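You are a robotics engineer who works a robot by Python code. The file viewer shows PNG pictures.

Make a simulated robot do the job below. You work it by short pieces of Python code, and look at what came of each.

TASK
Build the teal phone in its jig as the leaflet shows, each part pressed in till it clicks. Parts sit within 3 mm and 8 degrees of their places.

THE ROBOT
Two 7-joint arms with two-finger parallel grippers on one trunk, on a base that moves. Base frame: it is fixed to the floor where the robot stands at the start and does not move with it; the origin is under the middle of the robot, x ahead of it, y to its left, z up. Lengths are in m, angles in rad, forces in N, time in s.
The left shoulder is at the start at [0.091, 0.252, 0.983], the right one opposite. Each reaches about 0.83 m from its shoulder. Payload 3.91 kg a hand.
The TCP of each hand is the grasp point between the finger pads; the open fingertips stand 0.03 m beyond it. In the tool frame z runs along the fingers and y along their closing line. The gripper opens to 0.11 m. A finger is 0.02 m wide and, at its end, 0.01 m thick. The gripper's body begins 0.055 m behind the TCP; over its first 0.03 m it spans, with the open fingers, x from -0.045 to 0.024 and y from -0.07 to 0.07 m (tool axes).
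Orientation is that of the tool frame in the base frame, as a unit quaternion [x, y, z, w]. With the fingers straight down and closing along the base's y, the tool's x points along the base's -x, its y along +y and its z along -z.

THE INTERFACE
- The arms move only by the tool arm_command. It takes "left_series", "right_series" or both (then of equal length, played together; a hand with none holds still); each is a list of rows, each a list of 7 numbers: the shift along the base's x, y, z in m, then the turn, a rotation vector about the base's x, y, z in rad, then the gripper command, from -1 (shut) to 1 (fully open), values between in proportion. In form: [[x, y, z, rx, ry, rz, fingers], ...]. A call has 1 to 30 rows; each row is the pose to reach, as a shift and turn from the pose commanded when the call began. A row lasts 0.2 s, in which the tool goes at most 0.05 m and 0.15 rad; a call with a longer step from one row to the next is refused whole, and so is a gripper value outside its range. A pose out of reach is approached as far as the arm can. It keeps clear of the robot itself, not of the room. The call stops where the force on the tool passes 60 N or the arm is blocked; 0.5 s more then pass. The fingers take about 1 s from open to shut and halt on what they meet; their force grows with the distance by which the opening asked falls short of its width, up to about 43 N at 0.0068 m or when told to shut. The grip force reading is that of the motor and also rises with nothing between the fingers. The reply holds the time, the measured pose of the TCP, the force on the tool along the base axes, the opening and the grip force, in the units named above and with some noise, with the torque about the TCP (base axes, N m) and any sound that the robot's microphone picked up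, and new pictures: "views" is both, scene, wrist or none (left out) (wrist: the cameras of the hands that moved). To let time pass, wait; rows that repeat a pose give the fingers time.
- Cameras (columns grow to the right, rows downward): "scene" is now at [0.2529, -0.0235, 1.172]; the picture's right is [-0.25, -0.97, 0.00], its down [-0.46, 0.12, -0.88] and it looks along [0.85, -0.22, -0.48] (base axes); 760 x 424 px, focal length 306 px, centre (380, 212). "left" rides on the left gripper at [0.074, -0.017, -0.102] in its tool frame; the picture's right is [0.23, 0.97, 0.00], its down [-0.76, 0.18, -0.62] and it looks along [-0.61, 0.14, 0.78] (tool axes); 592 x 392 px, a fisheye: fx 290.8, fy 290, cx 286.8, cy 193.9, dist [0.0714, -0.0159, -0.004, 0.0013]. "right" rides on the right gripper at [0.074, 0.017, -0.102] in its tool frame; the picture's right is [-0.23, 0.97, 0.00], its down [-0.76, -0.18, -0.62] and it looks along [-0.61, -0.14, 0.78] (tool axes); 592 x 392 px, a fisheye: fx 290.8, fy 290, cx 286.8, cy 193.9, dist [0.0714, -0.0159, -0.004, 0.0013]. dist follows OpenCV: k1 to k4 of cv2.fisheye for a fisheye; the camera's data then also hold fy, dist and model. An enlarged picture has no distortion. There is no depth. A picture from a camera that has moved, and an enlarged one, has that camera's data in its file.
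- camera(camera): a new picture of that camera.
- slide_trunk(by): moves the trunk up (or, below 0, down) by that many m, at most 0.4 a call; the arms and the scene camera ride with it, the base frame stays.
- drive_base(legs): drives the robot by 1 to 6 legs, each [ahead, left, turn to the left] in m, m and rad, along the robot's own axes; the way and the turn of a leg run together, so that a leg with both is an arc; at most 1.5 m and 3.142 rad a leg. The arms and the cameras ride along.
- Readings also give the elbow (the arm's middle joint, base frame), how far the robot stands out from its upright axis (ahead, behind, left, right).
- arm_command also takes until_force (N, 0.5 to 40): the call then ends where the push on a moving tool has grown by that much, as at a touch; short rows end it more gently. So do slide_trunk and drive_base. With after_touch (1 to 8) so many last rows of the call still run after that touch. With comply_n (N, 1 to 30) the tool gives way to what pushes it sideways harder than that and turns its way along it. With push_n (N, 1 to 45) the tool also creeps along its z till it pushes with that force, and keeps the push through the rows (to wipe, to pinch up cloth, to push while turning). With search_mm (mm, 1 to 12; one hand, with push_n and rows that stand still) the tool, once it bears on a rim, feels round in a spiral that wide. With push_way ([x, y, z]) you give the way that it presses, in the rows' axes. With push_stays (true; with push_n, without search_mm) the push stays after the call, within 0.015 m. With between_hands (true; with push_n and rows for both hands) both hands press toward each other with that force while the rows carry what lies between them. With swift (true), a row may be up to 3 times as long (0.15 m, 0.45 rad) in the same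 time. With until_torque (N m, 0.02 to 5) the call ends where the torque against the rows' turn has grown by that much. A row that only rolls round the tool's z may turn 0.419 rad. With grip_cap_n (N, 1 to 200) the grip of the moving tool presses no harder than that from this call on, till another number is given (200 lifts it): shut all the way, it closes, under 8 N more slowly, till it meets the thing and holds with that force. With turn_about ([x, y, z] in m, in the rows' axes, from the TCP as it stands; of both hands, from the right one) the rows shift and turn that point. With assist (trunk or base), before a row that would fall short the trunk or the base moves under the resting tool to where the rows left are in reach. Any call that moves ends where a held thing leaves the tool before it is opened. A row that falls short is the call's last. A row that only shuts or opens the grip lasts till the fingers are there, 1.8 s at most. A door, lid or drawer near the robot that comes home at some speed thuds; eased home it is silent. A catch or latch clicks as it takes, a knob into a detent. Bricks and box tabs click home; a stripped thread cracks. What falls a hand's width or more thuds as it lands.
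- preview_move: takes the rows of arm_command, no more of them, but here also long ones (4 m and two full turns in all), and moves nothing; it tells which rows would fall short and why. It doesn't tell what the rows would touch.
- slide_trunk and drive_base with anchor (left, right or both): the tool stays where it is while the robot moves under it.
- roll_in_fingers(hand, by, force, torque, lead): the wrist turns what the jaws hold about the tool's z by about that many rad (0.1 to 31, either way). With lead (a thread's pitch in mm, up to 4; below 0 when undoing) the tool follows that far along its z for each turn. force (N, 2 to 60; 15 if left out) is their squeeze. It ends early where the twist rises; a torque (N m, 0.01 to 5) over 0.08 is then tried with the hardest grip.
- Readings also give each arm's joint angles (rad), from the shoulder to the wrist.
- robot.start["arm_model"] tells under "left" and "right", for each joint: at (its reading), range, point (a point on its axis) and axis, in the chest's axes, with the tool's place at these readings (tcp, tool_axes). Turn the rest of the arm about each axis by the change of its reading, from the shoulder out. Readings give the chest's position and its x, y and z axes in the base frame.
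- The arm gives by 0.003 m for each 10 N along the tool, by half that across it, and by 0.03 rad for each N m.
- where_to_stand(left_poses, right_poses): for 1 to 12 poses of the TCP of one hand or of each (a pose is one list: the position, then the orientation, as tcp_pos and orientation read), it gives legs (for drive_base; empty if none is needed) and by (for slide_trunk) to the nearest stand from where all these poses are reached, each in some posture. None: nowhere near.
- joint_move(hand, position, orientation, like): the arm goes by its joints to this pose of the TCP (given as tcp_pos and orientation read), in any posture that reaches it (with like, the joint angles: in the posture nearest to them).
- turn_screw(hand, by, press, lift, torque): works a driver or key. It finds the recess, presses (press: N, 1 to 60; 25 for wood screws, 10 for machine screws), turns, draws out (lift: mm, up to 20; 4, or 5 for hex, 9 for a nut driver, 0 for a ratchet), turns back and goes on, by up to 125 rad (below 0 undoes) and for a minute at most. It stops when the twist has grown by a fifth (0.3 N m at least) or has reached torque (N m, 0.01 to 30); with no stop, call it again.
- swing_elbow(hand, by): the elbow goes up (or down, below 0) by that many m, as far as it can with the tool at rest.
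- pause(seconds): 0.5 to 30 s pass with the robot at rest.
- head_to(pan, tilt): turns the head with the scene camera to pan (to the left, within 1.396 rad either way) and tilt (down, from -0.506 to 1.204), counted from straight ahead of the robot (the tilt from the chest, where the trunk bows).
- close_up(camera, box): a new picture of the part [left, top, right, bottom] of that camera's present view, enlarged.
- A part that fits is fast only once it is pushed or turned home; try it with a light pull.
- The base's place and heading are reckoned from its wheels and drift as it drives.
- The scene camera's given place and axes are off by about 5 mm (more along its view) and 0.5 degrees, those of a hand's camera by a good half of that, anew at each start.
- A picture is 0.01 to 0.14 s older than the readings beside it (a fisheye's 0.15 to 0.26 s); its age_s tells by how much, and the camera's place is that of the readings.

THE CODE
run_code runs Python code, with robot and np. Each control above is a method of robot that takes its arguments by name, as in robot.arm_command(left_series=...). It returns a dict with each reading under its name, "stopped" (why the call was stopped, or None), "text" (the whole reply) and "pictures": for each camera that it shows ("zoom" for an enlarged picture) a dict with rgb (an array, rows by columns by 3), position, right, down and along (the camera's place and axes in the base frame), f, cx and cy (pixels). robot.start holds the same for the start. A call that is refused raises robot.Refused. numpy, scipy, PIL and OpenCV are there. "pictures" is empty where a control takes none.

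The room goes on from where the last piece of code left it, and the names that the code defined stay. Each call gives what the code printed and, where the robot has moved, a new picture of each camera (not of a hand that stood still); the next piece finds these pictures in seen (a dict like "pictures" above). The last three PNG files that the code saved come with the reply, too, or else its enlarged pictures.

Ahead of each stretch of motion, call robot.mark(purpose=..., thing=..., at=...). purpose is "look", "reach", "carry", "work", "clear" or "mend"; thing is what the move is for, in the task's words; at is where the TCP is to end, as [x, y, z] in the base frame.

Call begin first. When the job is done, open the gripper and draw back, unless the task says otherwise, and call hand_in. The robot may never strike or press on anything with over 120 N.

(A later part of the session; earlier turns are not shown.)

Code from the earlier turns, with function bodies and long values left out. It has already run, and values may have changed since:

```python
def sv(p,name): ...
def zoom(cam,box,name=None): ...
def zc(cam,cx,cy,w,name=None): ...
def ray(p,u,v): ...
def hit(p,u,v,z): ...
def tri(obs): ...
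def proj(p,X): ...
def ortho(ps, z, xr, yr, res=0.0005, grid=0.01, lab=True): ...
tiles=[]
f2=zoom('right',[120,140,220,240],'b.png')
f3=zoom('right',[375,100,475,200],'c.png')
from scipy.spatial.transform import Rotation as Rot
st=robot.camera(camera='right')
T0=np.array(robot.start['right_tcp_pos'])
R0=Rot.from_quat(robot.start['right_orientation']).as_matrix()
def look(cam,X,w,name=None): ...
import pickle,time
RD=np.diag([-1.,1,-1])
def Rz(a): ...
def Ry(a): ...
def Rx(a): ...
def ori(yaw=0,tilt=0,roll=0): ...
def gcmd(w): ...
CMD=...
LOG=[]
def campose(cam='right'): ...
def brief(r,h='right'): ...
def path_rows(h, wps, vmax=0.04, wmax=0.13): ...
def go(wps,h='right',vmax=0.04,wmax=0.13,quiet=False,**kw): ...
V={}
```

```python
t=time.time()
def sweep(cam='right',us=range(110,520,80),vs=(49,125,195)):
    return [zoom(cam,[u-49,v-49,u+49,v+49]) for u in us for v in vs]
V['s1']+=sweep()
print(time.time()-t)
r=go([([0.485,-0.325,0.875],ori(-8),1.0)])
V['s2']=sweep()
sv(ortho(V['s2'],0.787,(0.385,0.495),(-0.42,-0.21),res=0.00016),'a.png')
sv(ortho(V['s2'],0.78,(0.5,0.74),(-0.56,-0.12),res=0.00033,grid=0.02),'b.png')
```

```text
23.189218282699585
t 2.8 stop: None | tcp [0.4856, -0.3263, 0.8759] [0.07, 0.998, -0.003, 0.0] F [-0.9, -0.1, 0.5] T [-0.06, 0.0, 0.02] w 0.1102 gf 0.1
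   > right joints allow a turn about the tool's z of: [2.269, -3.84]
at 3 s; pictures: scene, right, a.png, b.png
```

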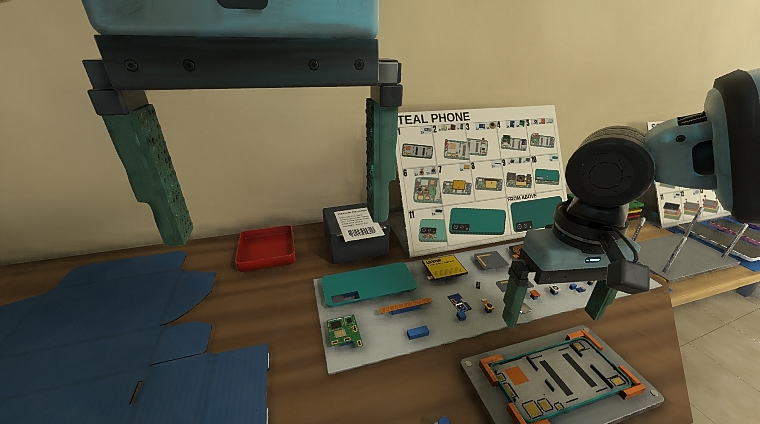

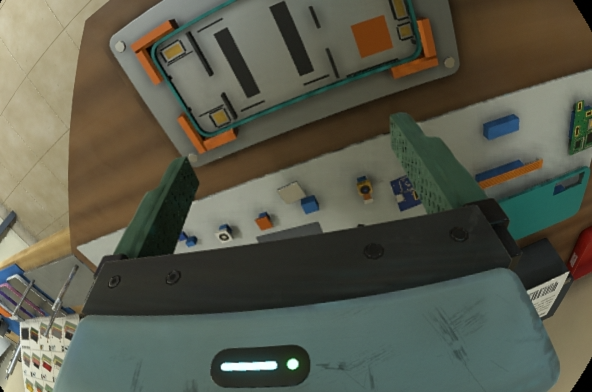

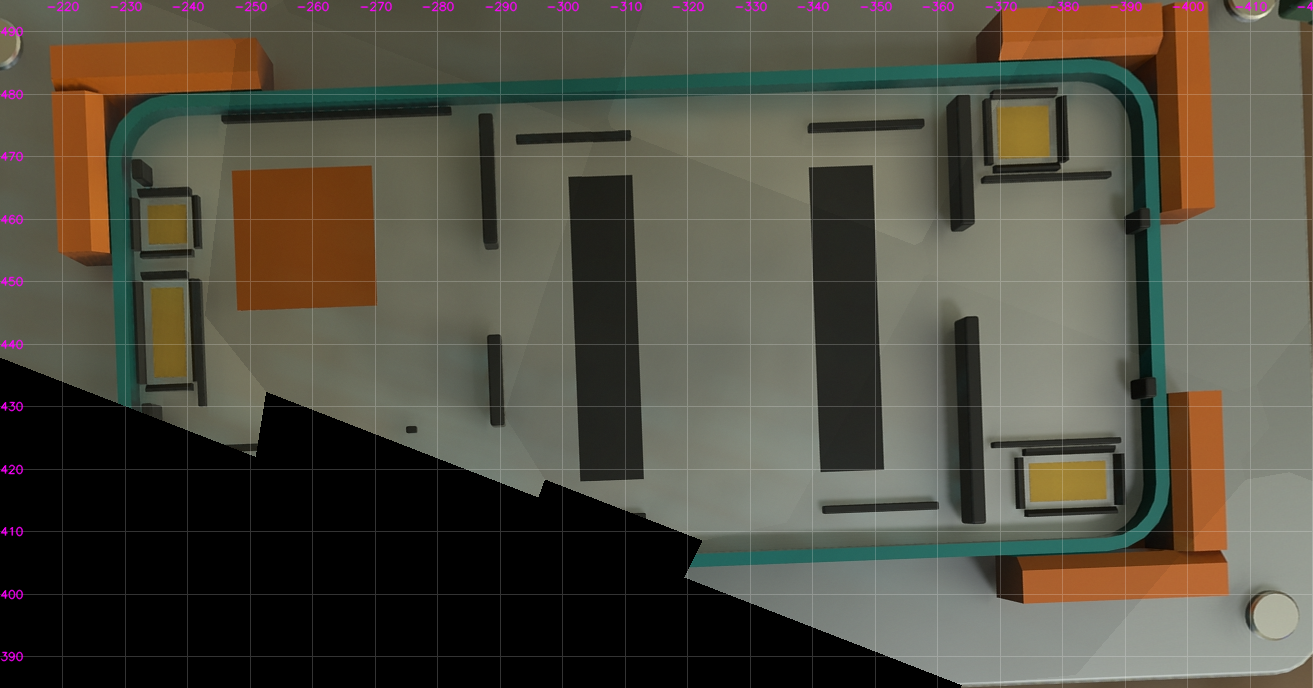

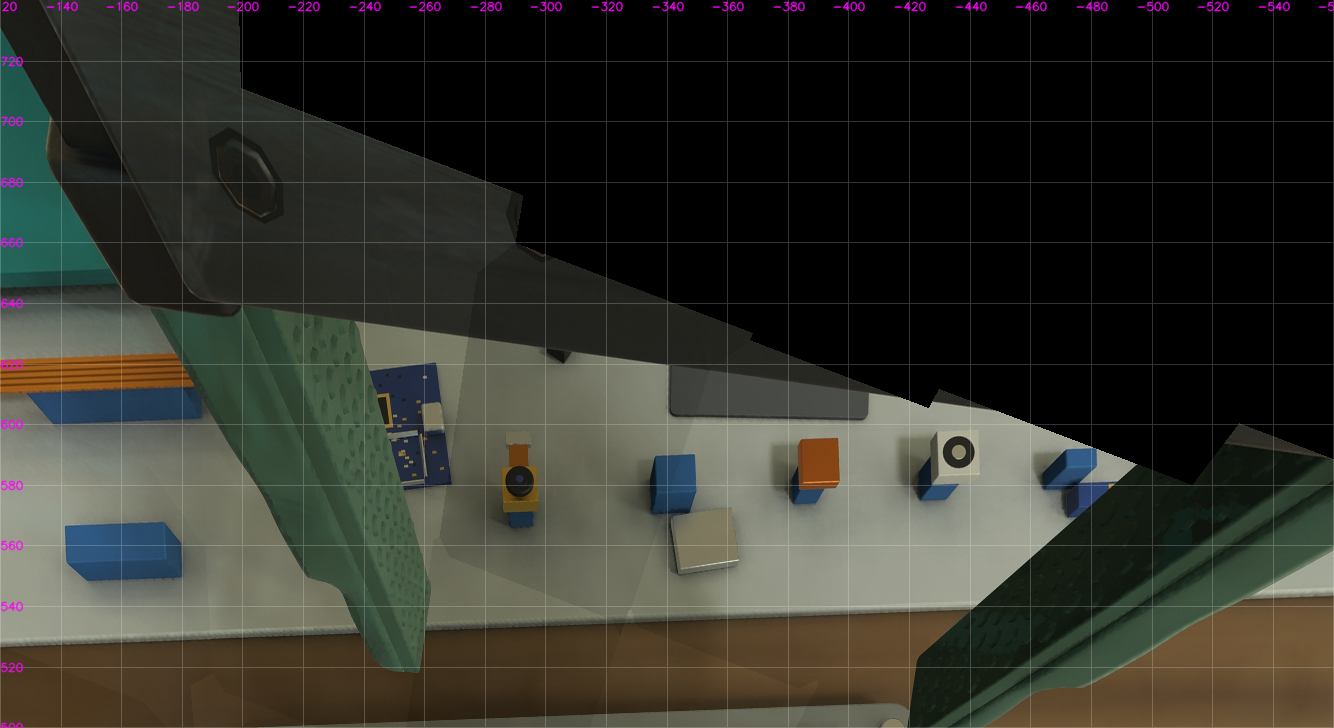

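```python
from scipy import ndimage as ndi
from scipy.optimize import least_squares
V['L0']=[look('left',[x,y,0.787],60) for x in (0.44,0.56,0.62,0.69) for y in (-0.25,-0.36,-0.47)]
V['S0']=tiles
def sample(ps,P):
    if isinstance(ps,dict): ps=[ps]
    out=np.full(P.shape[:-1]+(3,),np.nan); c=P.reshape(-1,3)
    bm=-1e9
    for p in ps:
        uv=proj(p,c);H,W=p['rgb'].shape[:2]
        m=np.minimum(np.minimum(uv[:,0],W-1-uv[:,0]),np.minimum(uv[:,1],H-1-uv[:,1])).min()
        if m>bm: bm=m;bp=p
    uv=proj(bp,P)
    return np.stack([ndi.map_coordinates(bp['rgb'][...,k].astype(float),[uv[...,1],uv[...,0]],order=1,cval=np.nan) for k in range(3)],-1)
def fit_edge(ps,a,b,z,rng=0.0008,n=15):
    a=np.array(a,float);b=np.array(b,float);t=(b-a)/np.linalg.norm(b-a);nn=np.array([-t[1],t[0]])
    s=np.linspace(0.15,0.85,n);o=np.arange(-rng,rng+1e-9,0.00003)
    XY=a+(b-a)*s[:,None,None]+nn*o[None,:,None]
    I=sample(ps,np.concatenate([XY,np.full(XY.shape[:2]+(1,),z)],-1))
    g=np.linalg.norm(ndi.gaussian_filter1d(I,4,axis=1,order=1,mode='nearest'),axis=-1)
    if np.isnan(g).any(): return None
    k=o[g.argmax(1)]
    f=least_squares(lambda q:(q[0]+q[1]*(s-.5)-k)*1e4,[np.median(k),0],loss='soft_l1',f_scale=0.5).x
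    return a+nn*(f[0]-f[1]/2),b+nn*(f[0]+f[1]/2)
def isect(l1,l2):
    A=np.array([l1[1]-l1[0],l2[0]-l2[1]]).T; s=np.linalg.solve(A,l2[0]-l1[0]); return l1[0]+s[0]*(l1[1]-l1[0])
def fit_quad(ps,q,z,rngs=(0.0025,0.0007)):
    q=np.array(q,float)
    for rng in rngs:
        L=[fit_edge(ps,q[i],q[(i+1)%4],z,rng) for i in range(4)]
        if any(l is None for l in L): return None
        q=np.array([isect(L[i-1],L[i]) for i in range(4)])
    return q
Q={'orange':np.array([[468,-245.5],[468.7,-267.8],[446.3,-268.8],[445.4,-246.4]])/1e3,
   'b1':np.array([[467,-299.5],[467.3,-309.5],[418.5,-311.6],[418.2,-301.6]])/1e3,
   'b2':np.array([[468.6,-338],[468.9,-348],[420.2,-350],[419.8,-340.1]])/1e3}
offs={'s0':(0.0,0.0015),'s1':(0,0),'s2':(0,-0.0015),'S0':(-0.003,-0.006),'L0':(0,0)}
ims=[]
for k in ('s0','S0','L0'):
    ims.append(ortho(V[k],0.787,(0.385,0.495),(-0.42,-0.21),res=0.00028))
sv(np.vstack(ims),'a.png')
```

```text
at 3 s; pictures: a.png
```

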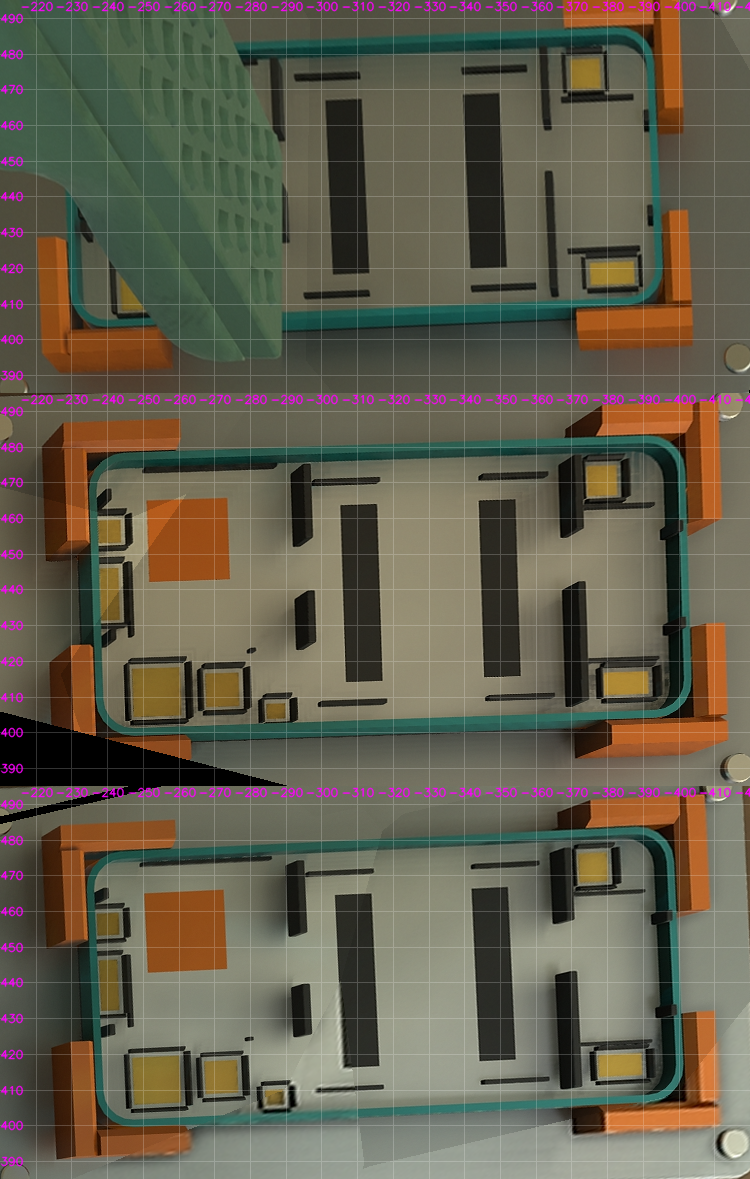

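```python
offs={'s0':(0.0,-0.0015),'s1':(0,0),'s2':(0,-0.0015),'S0':(-0.0035,-0.006),'L0':(-0.002,-0.0042)}
OB={}
for k in offs:
    for n,q in Q.items():
        if k=='s0' and n=='orange': continue
        f=fit_quad(V[k],q+offs[k],0.787,(0.0012,0.0006))
        OB[k,n]=f
        print(k,n,None if f is None else (np.round(f.mean(0)*1e3,2),np.round(np.linalg.norm(f-np.roll(f,-1,0),axis=1)*1e3,2), np.round(np.degrees(np.arctan2(*(f[0]-f[3]+f[1]-f[2])[::-1])),2)))
def camR(p):
    M=np.array([p['right'],p['down'],p['along']]).T; U,_,W=np.linalg.svd(M); return U@W
for r,c,cm,h in [(robot.start,robot.start['pictures']['right'],None,'right')]+LOG:
    R=Rot.from_quat(r['right_orientation']).as_matrix()
    print(R.T@(c['position']-np.array(r['right_tcp_pos'])), Rot.from_matrix(R.T@camR(c)).as_rotvec(), r['robot x, y, heading'],r['chest position'],r['right_joint angles'],r['right_tcp_pos'],r['right_orientation'])
for k in ('s1','s2'): print([p['position'] for p in V[k]][::4])
print(campose('scene')['position'],campose('left')['position'])
```

```text
s0 b1 (array([ 442.85, -307.11]), array([10.16, 48.78, 10.22, 48.82]), np.float64(2.52))
s0 b2 (array([ 444.49, -345.64]), array([10.23, 48.78, 10.21, 48.86]), np.float64(2.48))
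s1 orange (array([ 457.06, -257.02]), array([22.45, 22.49, 22.47, 22.53]), np.float64(2.55))
s1 b1 (array([ 442.76, -305.41]), array([10.2 , 48.92, 10.2 , 48.93]), np.float64(2.5))
s1 b2 (array([ 444.34, -343.95]), array([10.28, 48.96, 10.21, 48.98]), np.float64(2.43))
s2 orange (array([ 456.97, -258.65]), array([22.4 , 22.41, 22.4 , 22.42]), np.float64(2.29))
s2 b1 (array([ 442.57, -306.92]), array([10.2 , 48.7 , 10.18, 48.7 ]), np.float64(2.2))
s2 b2 (array([ 444.1 , -345.35]), array([10.22, 48.77, 10.15, 48.79]), np.float64(2.13))
S0 orange (array([ 454.  , -262.57]), array([22.66, 22.78, 22.59, 22.82]), np.float64(1.88))
S0 b1 (array([ 439.13, -311.07]), array([10.27, 49.53, 10.28, 49.57]), np.float64(1.82))
S0 b2 (array([ 440.46, -349.78]), array([10.33, 49.49, 10.24, 49.53]), np.float64(1.76))
L0 orange (array([ 454.48, -261.86]), array([22.24, 22.21, 22.28, 22.26]), np.float64(2.57))
L0 b1 (array([ 440.64, -309.9 ]), array([10.28, 48.22, 10.07, 48.71]), np.float64(2.73))
L0 b2 (array([ 442.48, -348.07]), array([10.2 , 48.34, 10.14, 48.38]), np.float64(2.6))
[ 0.0731  0.0165 -0.1023] [-0.4816 -0.6041  1.7238] [0.0019, 0.0024, -0.003] [0.0757, 0.0006, 0.9952] [1.255, 2.258, 0.002, 2.053, 2.428, -1.847, 0.382] [0.2693, -0.4195, 1.0875] [0.0, 1.0, -0.001, -0.001]
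[ 0.0732  0.0174 -0.1017] [-0.4794 -0.6048  1.7229] [0.0019, 0.0024, -0.003] [0.0758, 0.0004, 0.9949] [0.464, 2.307, 0.302, 2.077, 2.25, -1.293, 0.588] [0.4219, -0.3458, 0.9463] [0.0, 1.0, 0.0, -0.002]
[ 0.0742  0.0169 -0.1011] [-0.478  -0.604   1.7242] [0.0019, 0.0024, -0.003] [0.0757, 0.0007, 0.9952] [0.094, 2.358, 0.45, 1.951, 2.129, -1.147, 0.789] [0.4856, -0.3263, 0.8759] [0.07, 0.998, -0.003, 0.0]
[array([ 0.3491, -0.3284,  1.0483]), array([ 0.3491, -0.3284,  1.0483]), array([ 0.3491, -0.3284,  1.0483]), array([ 0.3491, -0.3284,  1.0483]), array([ 0.3491, -0.3284,  1.0483]), array([ 0.3491, -0.3284,  1.0483])]
[array([ 0.4145, -0.2986,  0.9769]), array([ 0.4145, -0.2986,  0.9769]), array([ 0.4145, -0.2986,  0.9769]), array([ 0.4145, -0.2986,  0.9769]), array([ 0.4145, -0.2986,  0.9769])]
[ 0.2529 -0.0234  1.172 ] [ 0.3588 -0.0256  1.2001]
at 3 s; pictures: none, as the robot has not moved
```

```python
print([p['age_s'] for p in V['s2']][:6])
r=robot.pause(seconds=0.5); brief(r)
c=campose(); print(c['position'],c['along'],c['right'],c['age_s'],V['s2'][0]['along'],V['s2'][0]['right'])
V['s2b']=[look('right',[x,y,0.787],98) for x,y in ((0.457,-0.258),(0.443,-0.307),(0.444,-0.345))]
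for n,q in Q.items():
    f=fit_quad(V['s2b'],q+(0,-0.001),0.787,(0.002,0.0006)); OB['s2b',n]=f
    print(n,None if f is None else (np.round(f.mean(0)*1e3,2),np.round(np.linalg.norm(f-np.roll(f,-1,0),axis=1)*1e3,2), np.round(np.degrees(np.arctan2(*(f[0]-f[3]+f[1]-f[2])[::-1])),2)))
```

```text
[0.234, 0.234, 0.234, 0.234, 0.234, 0.234]
t 3.3 stop: None | tcp [0.4852, -0.3265, 0.876] [0.069, 0.998, -0.002, 0.001] F [0.7, -0.4, -0.1] T [0.0, 0.0, 0.02] w 0.1102 gf 0.0
[ 0.4133 -0.2991  0.977 ] [ 0.5835 -0.2286 -0.7793] [ 0.3599  0.933  -0.0042] 0.212 [ 0.5809 -0.2308 -0.7806] [ 0.3619  0.9322 -0.0063]
orange (array([ 457.12, -259.21]), array([22.75, 24.18, 22.82, 22.68]), np.float64(2.62))
b1 (array([ 443.56, -308.31]), array([10.37, 50.39, 10.41, 49.5 ]), np.float64(2.47))
b2 (array([ 445.2 , -345.97]), array([ 7.94, 51.68,  7.77, 48.14]), np.float64(1.92))
at 3 s; pictures: scene, 151_zoom.png, 153_zoom.png, 155_zoom.png
```

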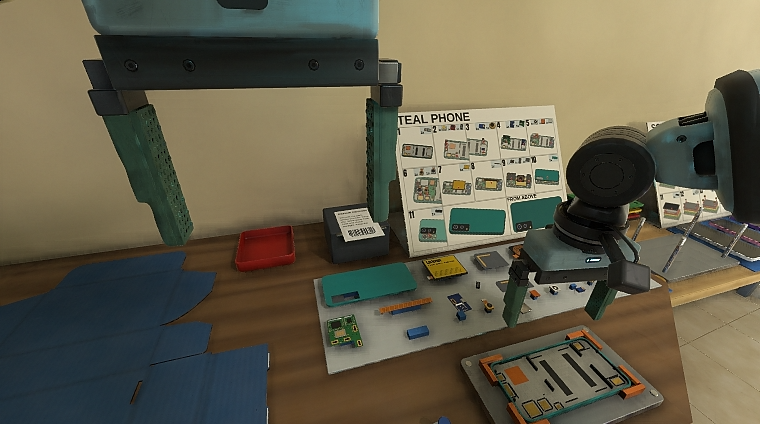

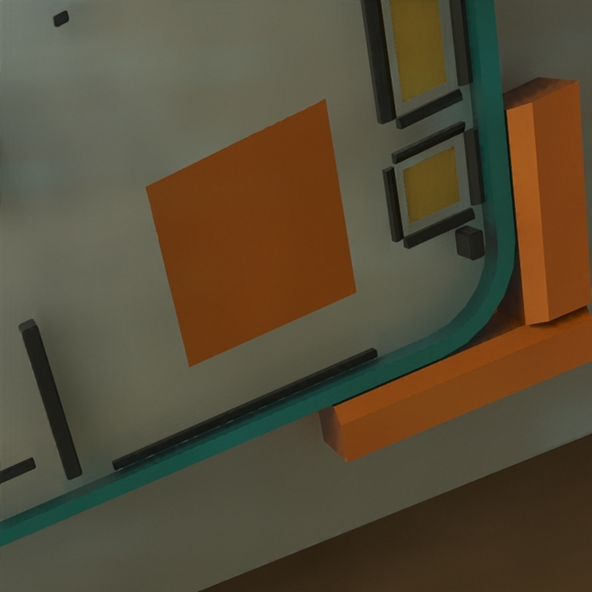

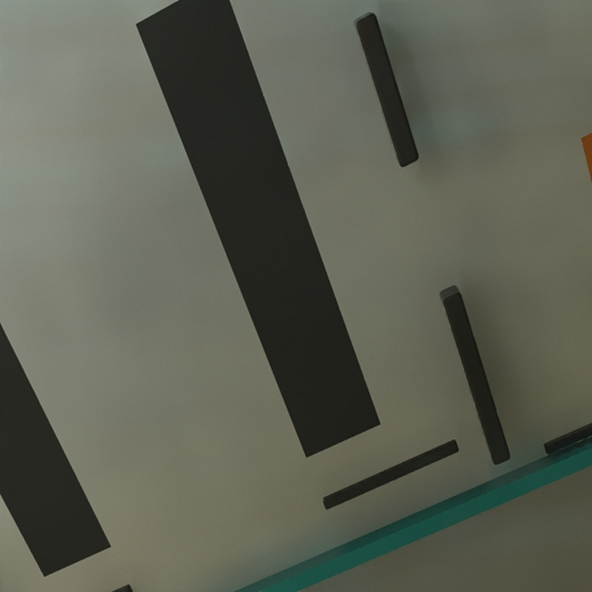

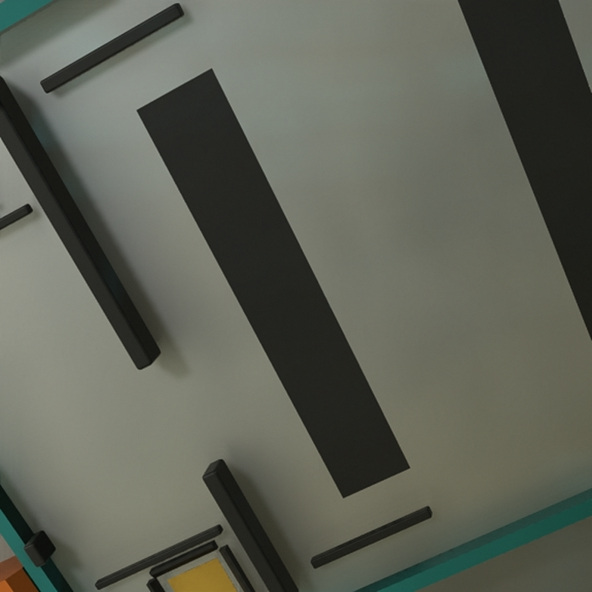

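```python
for n,q in Q.items():
    f=fit_quad(V['s2b'],q+(0.001,-0.003),0.787,(0.002,0.0006)); OB['s2b',n]=f
    print(n,None if f is None else (np.round(f.mean(0)*1e3,2),np.round(np.linalg.norm(f-np.roll(f,-1,0),axis=1)*1e3,2), np.round(np.degrees(np.arctan2(*(f[0]-f[3]+f[1]-f[2])[::-1])),2)))
V['s2b']+=sweep()
def tri2(obs):
    A=np.zeros((3,3));b=np.zeros(3);R=[]
    for o,P in obs:
        d=np.array(P)-o;d/=np.linalg.norm(d);M=np.eye(3)-np.outer(d,d);A+=M;b+=M@o;R.append((o,M))
    X=np.linalg.solve(A,b)
    return X,[round(float(np.linalg.norm(M@(X-o)))*1000,2) for o,M in R]
for n in ('b1','b2'):
    for ks in (('s0','s2b'),('s0','s2b','S0','L0')):
        print(n,ks,tri2([(V[k][0]['position'],list(OB[k,n].mean(0))+[0.787]) for k in ks]))
sv(np.zeros((8,8,3),np.uint8),'a.png')
```

```text
orange (array([ 457.51, -259.2 ]), array([22.71, 24.04, 23.  , 20.83]), np.float64(2.56))
b1 (array([ 444.13, -308.28]), array([10.36, 50.62, 10.99, 47.01]), np.float64(2.47))
b2 (array([ 445.59, -347.42]), array([10.39, 49.8 , 10.42, 48.73]), np.float64(2.44))
b1 ('s0', 's2b') (array([ 0.4438, -0.3076,  0.7863]), [0.83, 0.83])
b1 ('s0', 's2b', 'S0', 'L0') (array([ 0.4407, -0.3084,  0.7897]), [0.7, 2.96, 2.89, 0.64])
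b2 ('s0', 's2b') (array([ 0.4448, -0.3464,  0.7879]), [0.98, 0.98])
b2 ('s0', 's2b', 'S0', 'L0') (array([ 0.4423, -0.3467,  0.7896]), [0.85, 2.81, 3.16, 0.61])
at 3 s; pictures: a.png
```

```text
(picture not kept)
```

```python
sv(ortho(V['s2b'],0.787,(0.385,0.495),(-0.42,-0.21),res=0.00016),'a.png')
print([(p['position'],p['age_s']) for p in V['s2b']][::4])
```

```text
[(array([ 0.4133, -0.2991,  0.977 ]), 0.212), (array([ 0.4133, -0.2991,  0.977 ]), 0.212), (array([ 0.4133, -0.2991,  0.977 ]), 0.212), (array([ 0.4133, -0.2991,  0.977 ]), 0.212), (array([ 0.4133, -0.2991,  0.977 ]), 0.212), (array([ 0.4133, -0.2991,  0.977 ]), 0.212)]
at 3 s; pictures: a.png
```

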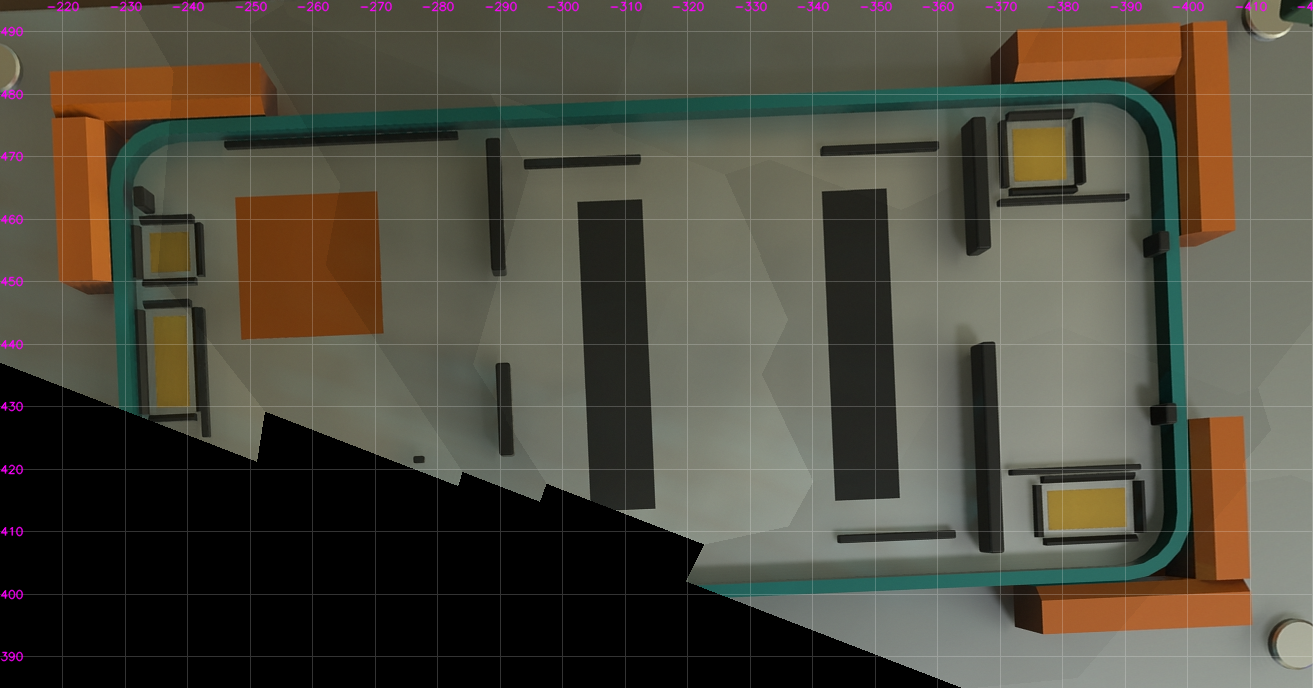

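```python
offb={'orange':(-0.0045,-0.0024),'b1':(-0.0044,-0.0031),'b2':(-0.0044,-0.0037)}
for n,q in Q.items():
    f=fit_quad(V['s2b'],q+offb[n],0.787,(0.001,0.0005)); OB['s2b',n]=f
    print(n,None if f is None else (np.round(f.mean(0)*1e3,2),np.round(np.linalg.norm(f-np.roll(f,-1,0),axis=1)*1e3,2), np.round(np.degrees(np.arctan2(*(f[0]-f[3]+f[1]-f[2])[::-1])),2)))
OB['L0','b1']=None
# sharper finger pictures
fa=zoom('right',[160,145,215,200],'a.png'); fb=zoom('right',[370,105,425,160],'b.png')
# nominal camera in tool
CT=np.array([0.074,0.017,-0.102])
cl=robot.start['pictures']['left'];cr=robot.start['pictures']['right']
print(RD.T@camR(cr)); print(RD.T@camR(cl))
print(Rot.from_quat([0.069,0.998,-0.002,0.001]).as_matrix().T@camR(V['s2b'][0]), ori(-8).T@camR(V['s2b'][0]))
```

```text
orange (array([ 452.61, -259.41]), array([22.78, 22.77, 22.76, 22.76]), np.float64(2.47))
b1 None
b2 (array([ 439.94, -347.66]), array([10.4 , 49.58, 10.36, 49.59]), np.float64(2.41))
[[-0.2275 -0.761  -0.6076]
 [ 0.9738 -0.1774 -0.1425]
 [ 0.0007 -0.6241  0.7814]]
[[ 0.2282 -0.7606 -0.6077]
 [ 0.9736  0.1785  0.1422]
 [ 0.0004 -0.6241  0.7813]]
[[-0.2281 -0.7608 -0.6076]
 [ 0.9736 -0.1776 -0.1431]
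 [ 0.001  -0.6243  0.7812]] [[-0.2265 -0.7596 -0.6096]
 [ 0.974  -0.174  -0.1452]
 [ 0.0042 -0.6267  0.7793]]
at 3 s; pictures: a.png, b.png
```

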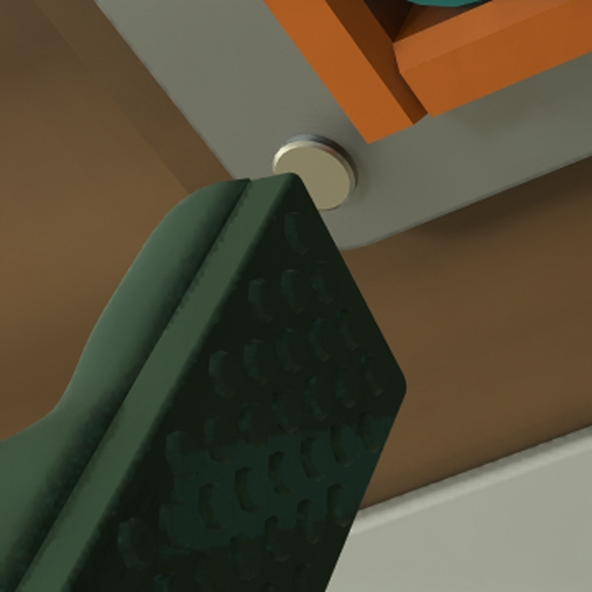

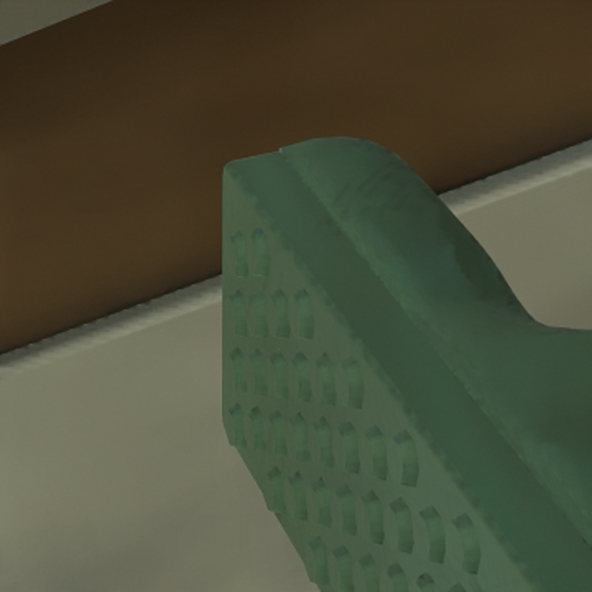

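```python
RC=np.array([[-0.2280,0.9737,0],[-0.7607,-0.1781,-0.6241],[-0.6077,-0.1423,0.7813]]).T
U_,_,W_=np.linalg.svd(RC);RC=U_@W_
CT=np.array([0.0736,0.0172,-0.1018])
def toolpose(p):
    R=camR(p)@RC.T; return np.array(p['position'])-R@CT,R
def camdir(p,P):  # nominal camera-frame direction of a nominal world point
    d=camR(p).T@(np.array(P)-p['position']); return d/np.linalg.norm(d)
def pixdir(p,u,v):
    d=np.array([(u-p['cx'])/p['f'],(v-p['cy'])/p['f'],1]); return d/np.linalg.norm(d)
OBS=[] # (view key, point name, cam dir)
for (k,n),f in OB.items():
    if f is None: continue
    for i in range(4): OBS.append((k,n+str(i),camdir(V[k][0],list(f[i])+[0.787])))
FOBS=[(pixdir(fa,298,170),[0.0097,-0.0552,0.0298]),(pixdir(fa,408,386),[-0.0097,-0.0552,0.0298]),(pixdir(fb,223,162),[0.0097,0.0552,0.0298]),(pixdir(fb,223,425),[-0.0097,0.0552,0.0298])]
CAMOF={'s0':'right','s2b':'right','S0':'scene','L0':'left','s1':'s1','s2':'s2'}
PRI={'right':(0.005,0.003),'left':(0.005,0.003),'scene':(0.009,0.006),'s1':(0.02,0.02),'s2':(0.02,0.02)}
def bundle():
    cams=list(PRI); pts=sorted({o[1] for o in OBS})
    X0=[]
    for n in pts:
        k,_,d=[o for o in OBS if o[1]==n][0]; p=V[k][0]; d=camR(p)@d; X0.append(p['position']+d*(0.788-p['position'][2])/d[2])
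    x0=np.concatenate([np.zeros(6*len(cams)),np.ravel(X0),[0.79,0.78]])
    Rn={k:camR(V[k][0]) for k in CAMOF}
    def res(x):
        C={c:(Rot.from_rotvec(x[6*i:6*i+3]).as_matrix(),x[6*i+3:6*i+6]) for i,c in enumerate(cams)}
        X=dict(zip(pts,x[6*len(cams):-2].reshape(-1,3))); out=[]
        for k,n,d in OBS:
            dR,dt=C[CAMOF[k]]; e=dR.T@(Rn[k].T@(X[n]-V[k][0]['position'])-dt); out+=list((e/np.linalg.norm(e)-d)/0.0005)
        for d,P in FOBS:
            dR,dt=C['right']; e=dR.T@(RC.T@(np.array(P)-CT)-dt); out+=list((e/np.linalg.norm(e)-d)/0.0015)
        for i,c in enumerate(cams): out+=list(x[6*i:6*i+3]/PRI[c][0])+list(x[6*i+3:6*i+6]/PRI[c][1])
        for n in pts:
            if n[:-1] in Q: out.append((X[n][2]-x[-2])/0.00003)
            if n.startswith('mat'): out.append((X[n][2]-x[-1])/0.00003)
        return np.array(out)
    s=least_squares(res,x0,x_scale=0.001); sd=np.sqrt(np.diag(np.linalg.pinv(s.jac.T@s.jac)))
    for i,c in enumerate(cams): print(c,s.x[6*i:6*i+6]*1e3,sd[6*i:6*i+6]*1e3)
    print('floor z',s.x[-2],sd[-2],'rms',np.sqrt(np.mean(s.fun[:3*len(OBS)]**2)),'finger res',s.fun[3*len(OBS):3*len(OBS)+3*len(FOBS)].round(1))
    return {c:s.x[6*i:6*i+6] for i,c in enumerate(cams)},dict(zip(pts,s.x[6*len(cams):-2].reshape(-1,3))),s.x[-2]
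COR,PT,ZF=bundle()
for n in Q:
    f=np.array([PT[n+str(i)] for i in range(4)]);print(n,f.mean(0),np.linalg.norm(f-np.roll(f,-1,0),axis=1)*1e3,np.degrees(np.arctan2(*(f[0]-f[3]+f[1]-f[2])[1::-1])))
print(toolpose(V['s2b'][0])[0],CMD['right']['p'],toolpose(V['s0'][0])[0])
```

```text
right [ 3.4758  2.1994 -3.1505 -0.8578  0.7326 -3.1755] [1.1514 0.8439 1.8055 0.2147 0.2176 0.3575]
left [ 3.3809 -3.2212 -0.2056  0.1084 -0.2287 -4.2188] [3.6494 3.2754 2.4644 1.4696 1.666  1.9149]
scene [ -4.1126  -3.7743 -12.3734   4.0124   1.7012   3.7004] [4.6326 4.0765 3.1376 1.9887 2.2399 2.1068]
s1 [ 7.9166 -1.2442 -6.7896 -2.6379  0.9898 -5.8891] [7.0858 5.8486 3.1636 1.7565 1.9379 0.8064]
s2 [ 5.2169  1.3144 -9.1508 -3.2226 -0.0085 -7.8812] [7.6082 5.5799 3.7489 1.2954 1.305  0.7654]
floor z 0.7963061514915253 0.000708620021077264 rms 0.10537649901251747 finger res [-0.5  0.  -0.2  0.3  0.3  0.1  0.1 -0.5 -0.2 -0.   0.2  0. ]
orange [ 0.4489 -0.2607  0.7963] [21.9857 21.9667 21.9985 21.9763] 2.6580349278228064
b1 [ 0.4352 -0.3082  0.7963] [10.005  47.8258 10.019  47.8289] 2.685628262573812
b2 [ 0.4369 -0.346   0.7963] [10.0511 47.8713 10.0123 47.8925] 2.688057642843905
[ 0.484  -0.3268  0.8754] [ 0.485 -0.325  0.875] [ 0.27   -0.42    1.0881]
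at 3 s; pictures: none, as the robot has not moved
```

```python
def fix(p,c):
    if isinstance(p,list): return [fix(q,c) for q in p]
    x=COR[c] if isinstance(c,str) else c
    R=camR(p); q=dict(p); q['position']=p['position']+R@x[3:]; R2=R@Rot.from_rotvec(x[:3]).as_matrix()
    q['right'],q['down'],q['along']=R2.T; return q
PYAW=2.68
PO=np.array([0.4352,-0.3128,ZF]); PR=Rz(PYAW)
def toP(p,O=None,R=None):
    if isinstance(p,list): return [toP(q,O,R) for q in p]
    O=PO if O is None else O; R=PR if R is None else R
    q=dict(p); q['position']=R.T@(p['position']-O)
    for k in ('right','down','along'): q[k]=R.T@p[k]
    return q
def W(a,b,h=0): return PO+PR@np.array([a,b,h])/1e3
VP={k:toP(fix(V[k],CAMOF[k])) for k in CAMOF}
def height(views,a,b,half=2.0,hr=(-1,12),res=0.1):
    g=np.arange(-half,half+1e-6,res); B,A=np.meshgrid(b+g,a+g); hs=np.arange(hr[0],hr[1],0.1); sc=[]
    for h in hs:
        P=np.stack([A,B,np.full_like(A,h)],-1)/1e3; I=[]
        for v in views:
            s=sample(v,P)
            if np.isnan(s).any(): continue
            s=ndi.gaussian_filter(s,(1,1,0)); s=s-s.mean((0,1)); I.append(s.ravel()/np.linalg.norm(s))
        I=np.array(I); n=len(I); sc.append(((I@I.T).sum()-n)/(n*n-n) if n>1 else -1)
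    i=int(np.argmax(sc)); return round(hs[i],2),round(sc[i],2)
sv(ortho(VP['s1'],0,(-0.05,0.05),(-0.095,0.095),res=0.00014),'a.png')
sv(np.vstack([np.hstack([ortho(VP[k],0,(-0.048,0.048),(0.015,0.095),res=0.00016) for k in ('s1','S0','L0')])]),'b.png')
```

```text
at 3 s; pictures: a.png, b.png
```

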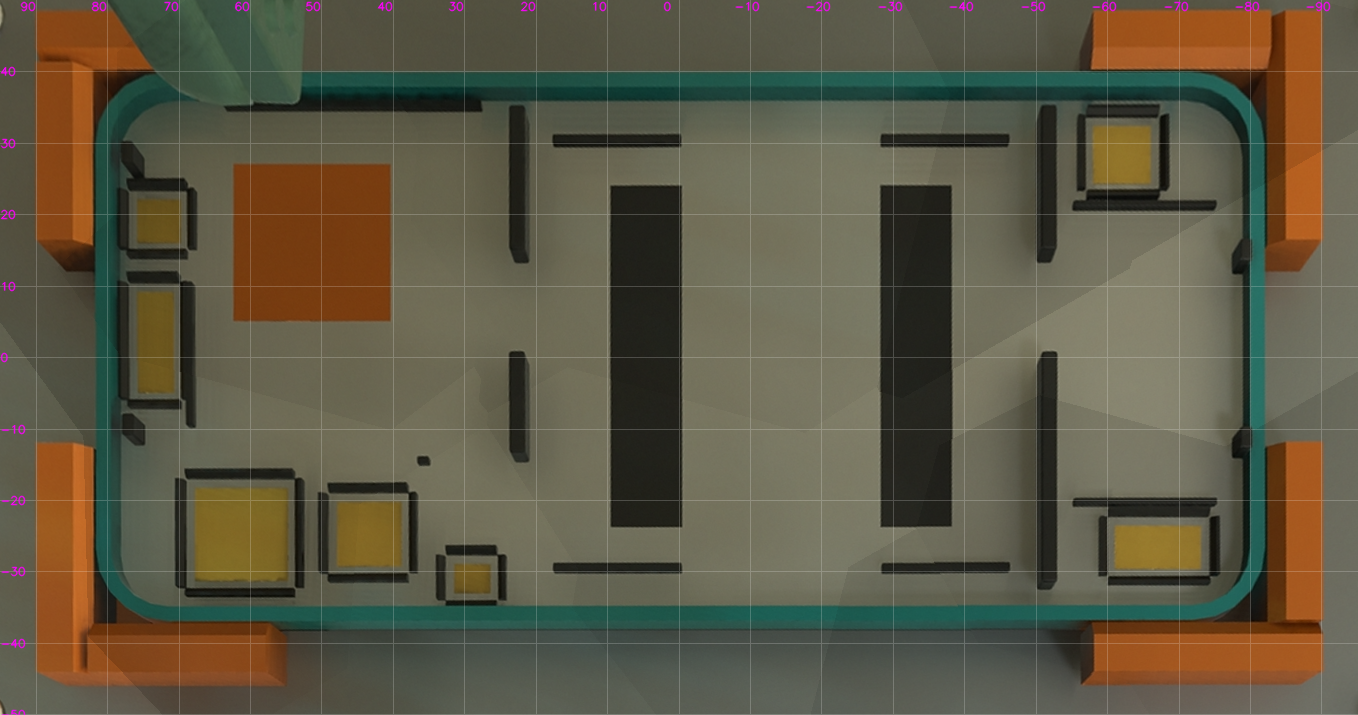

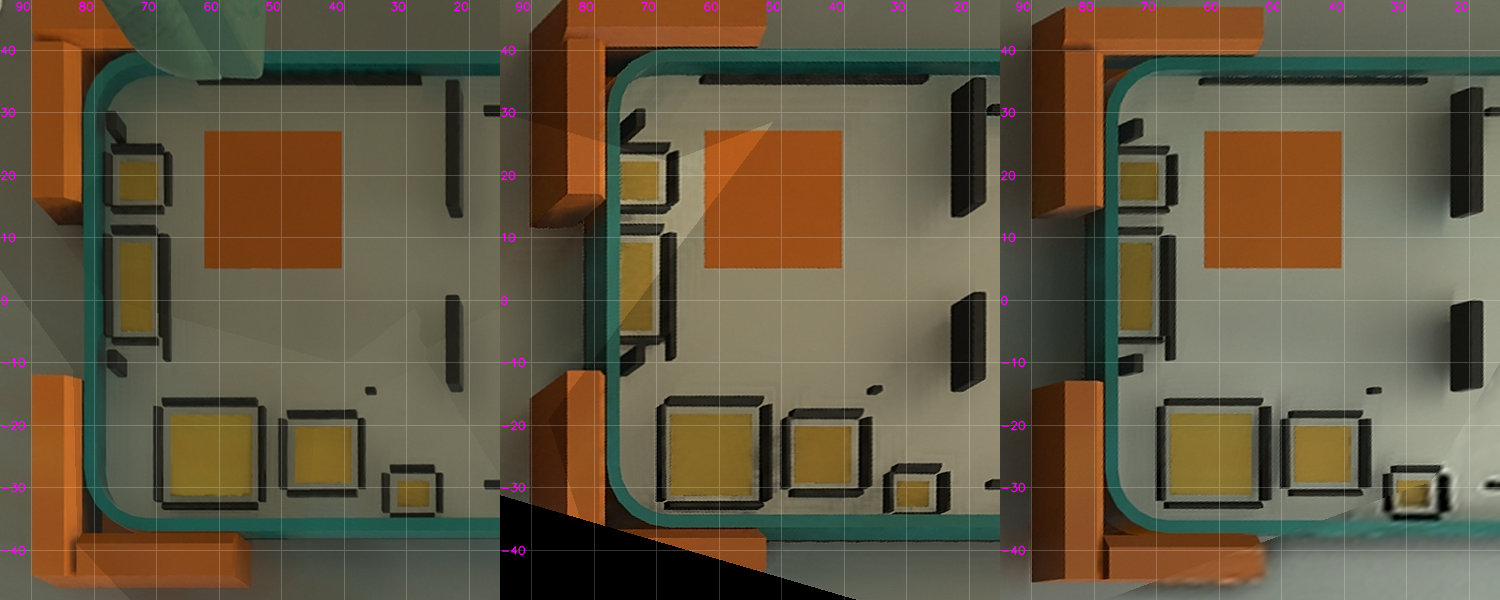

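```python
for k in VP: print(k,VP[k][0]['position']*1e3)
sv(np.hstack([ortho(VP[k],0,(-0.015,0.034),(0.062,0.092),res=0.00006,grid=0.005) for k in ('s1','s2b','S0')]),'a.png')
sv(np.vstack([ortho(VP[k],0,(-0.04,-0.012),(0.014,0.084),res=0.00006,grid=0.005) for k in ('s1','S0')]),'b.png')
sv(np.hstack([ortho(VP[k],0,(-0.046,0.046),(-0.092,-0.045),res=0.0001,grid=0.005) for k in ('s1','s2b','S0')]),'c.png')
PADS={'fcam':(19,72.7,6,6),'ear':(2,73,14,5),'mcam':(-25,61,13,13),'wcam':(-25,43.2,9,9),'flash':(-31,28.8,4,5),'motor':(28.3,-62,8,8),'jack':(-26.7,-67,6,12)}
def rect(a,b,la,lb,ang=0):
    q=np.array([[la,lb],[la,-lb],[-la,-lb],[-la,lb]])/2
    return (q@Rz(ang)[:2,:2].T+[a,b])/1e3
def qinfo(f):
    f=f*1e3; d=f[0]-f[3]+f[1]-f[2]; e=f[0]-f[1]+f[3]-f[2]
    return np.round(f.mean(0),2),np.round(np.linalg.norm(f-np.roll(f,-1,0),axis=1),2),round(float(np.degrees(np.arctan2(d[1]-e[0],d[0]+e[1]))),2)
for n,q in PADS.items():
    for k in ('s1','s2b'):
        f=fit_quad(VP[k],rect(*q),0,(0.0005,0.0003))
        if f is not None: print(n,k,qinfo(f))
```

```text
s0 [-244.3364  -79.1746  396.5329]
s2b [-22.875   14.5074 183.6312]
S0 [-167.4214  292.9531  372.4357]
L0 [-65.6733 290.0526 406.9462]
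s1 [-90.2296 -13.302  257.225 ]
s2 [-25.8132  14.2398 186.7606]
fcam s1 (array([19.06, 72.8 ]), array([6.1 , 6.16, 6.14, 6.17]), 0.33)
fcam s2b (array([19.07, 72.81]), array([6.11, 6.07, 6.12, 6.12]), -0.15)
ear s1 (array([ 2.13, 73.3 ]), array([ 5.1 , 14.16,  5.08, 14.11]), -0.32)
ear s2b (array([ 2.17, 73.3 ]), array([ 5.09, 14.06,  5.13, 14.02]), -0.13)
mcam s1 (array([-24.73,  61.24]), array([13.06, 12.92, 13.03, 12.9 ]), 0.0)
wcam s1 (array([-24.7 ,  43.35]), array([8.99, 9.08, 9.06, 9.05]), -0.03)
flash s1 (array([-30.97,  28.93]), array([5.06, 4.11, 5.11, 4.15]), -0.09)
motor s1 (array([ 28.33, -61.98]), array([8.16, 8.15, 7.98, 8.21]), 0.33)
motor s2b (array([ 28.35, -62.  ]), array([8.19, 8.05, 8.07, 8.13]), 0.08)
jack s1 (array([-26.56, -67.04]), array([12.07,  6.08, 12.05,  6.04]), -0.15)
jack s2b (array([-26.64, -67.03]), array([12.09,  6.08, 12.05,  6.06]), -0.11)
at 3 s; pictures: a.png, b.png, c.png
```

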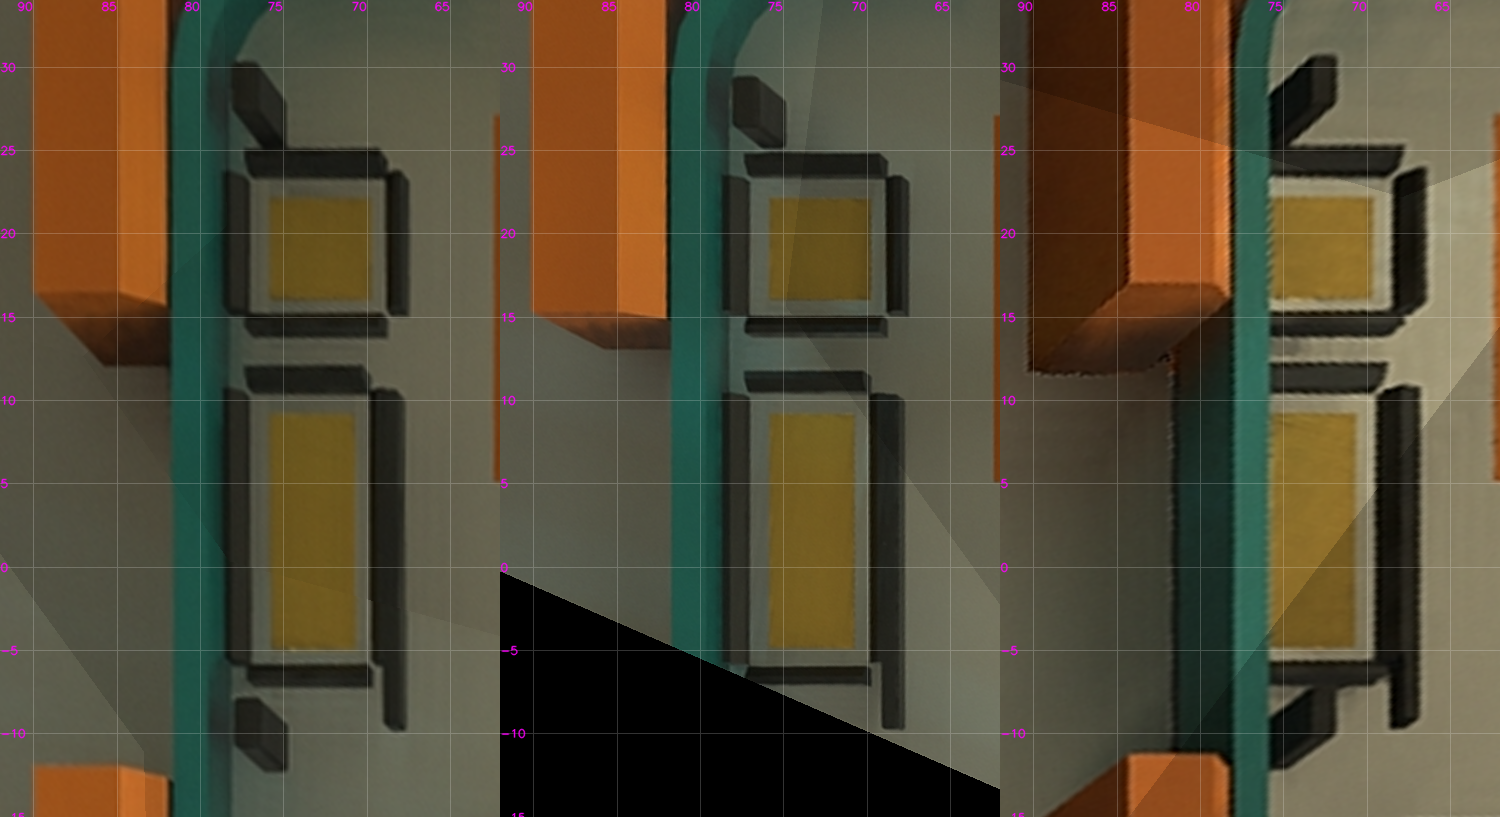

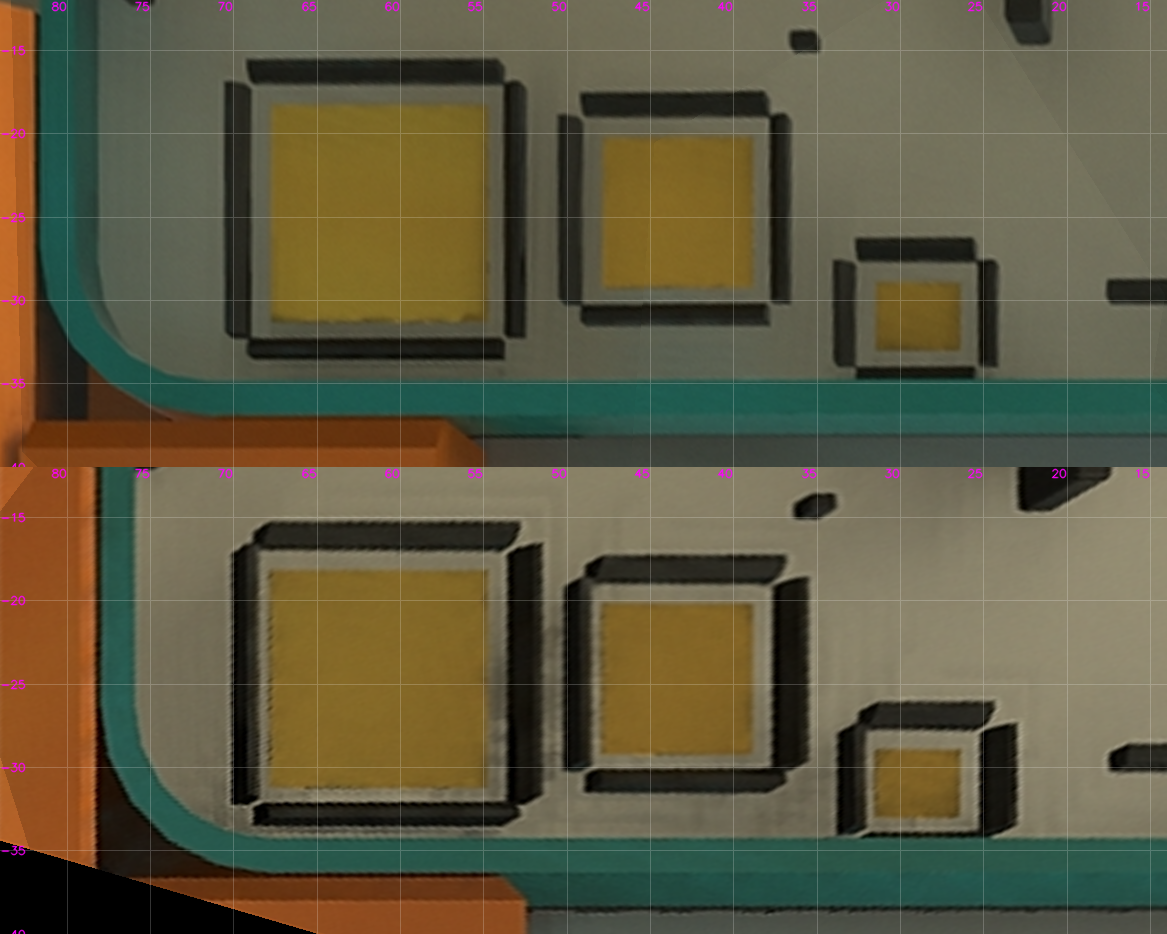

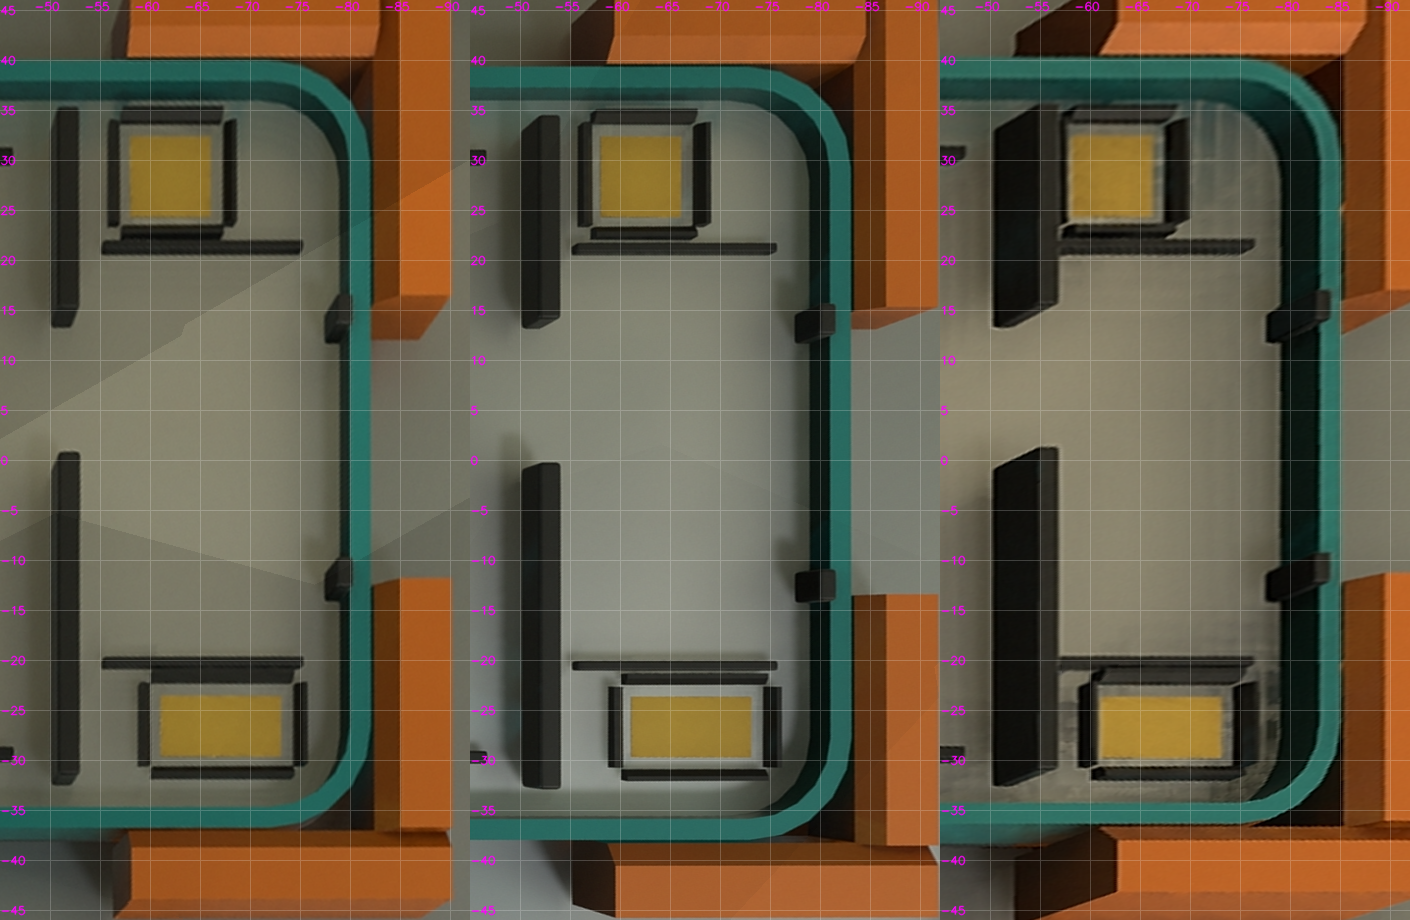

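```python
sv(ortho(VP['S0'],-0.008,(0.08,0.30),(-0.33,0.0),res=0.00023,grid=0.02),'a.png')
sv(ortho(VP['s2b'],-0.008,(0.08,0.20),(-0.17,0.10),res=0.00019,grid=0.02),'b.png')
sv(ortho(VP['S0'],-0.008,(0.08,0.30),(-0.03,0.3),res=0.00023,grid=0.02),'c.png')
```

```text
at 3 s; pictures: a.png, b.png, c.png
```

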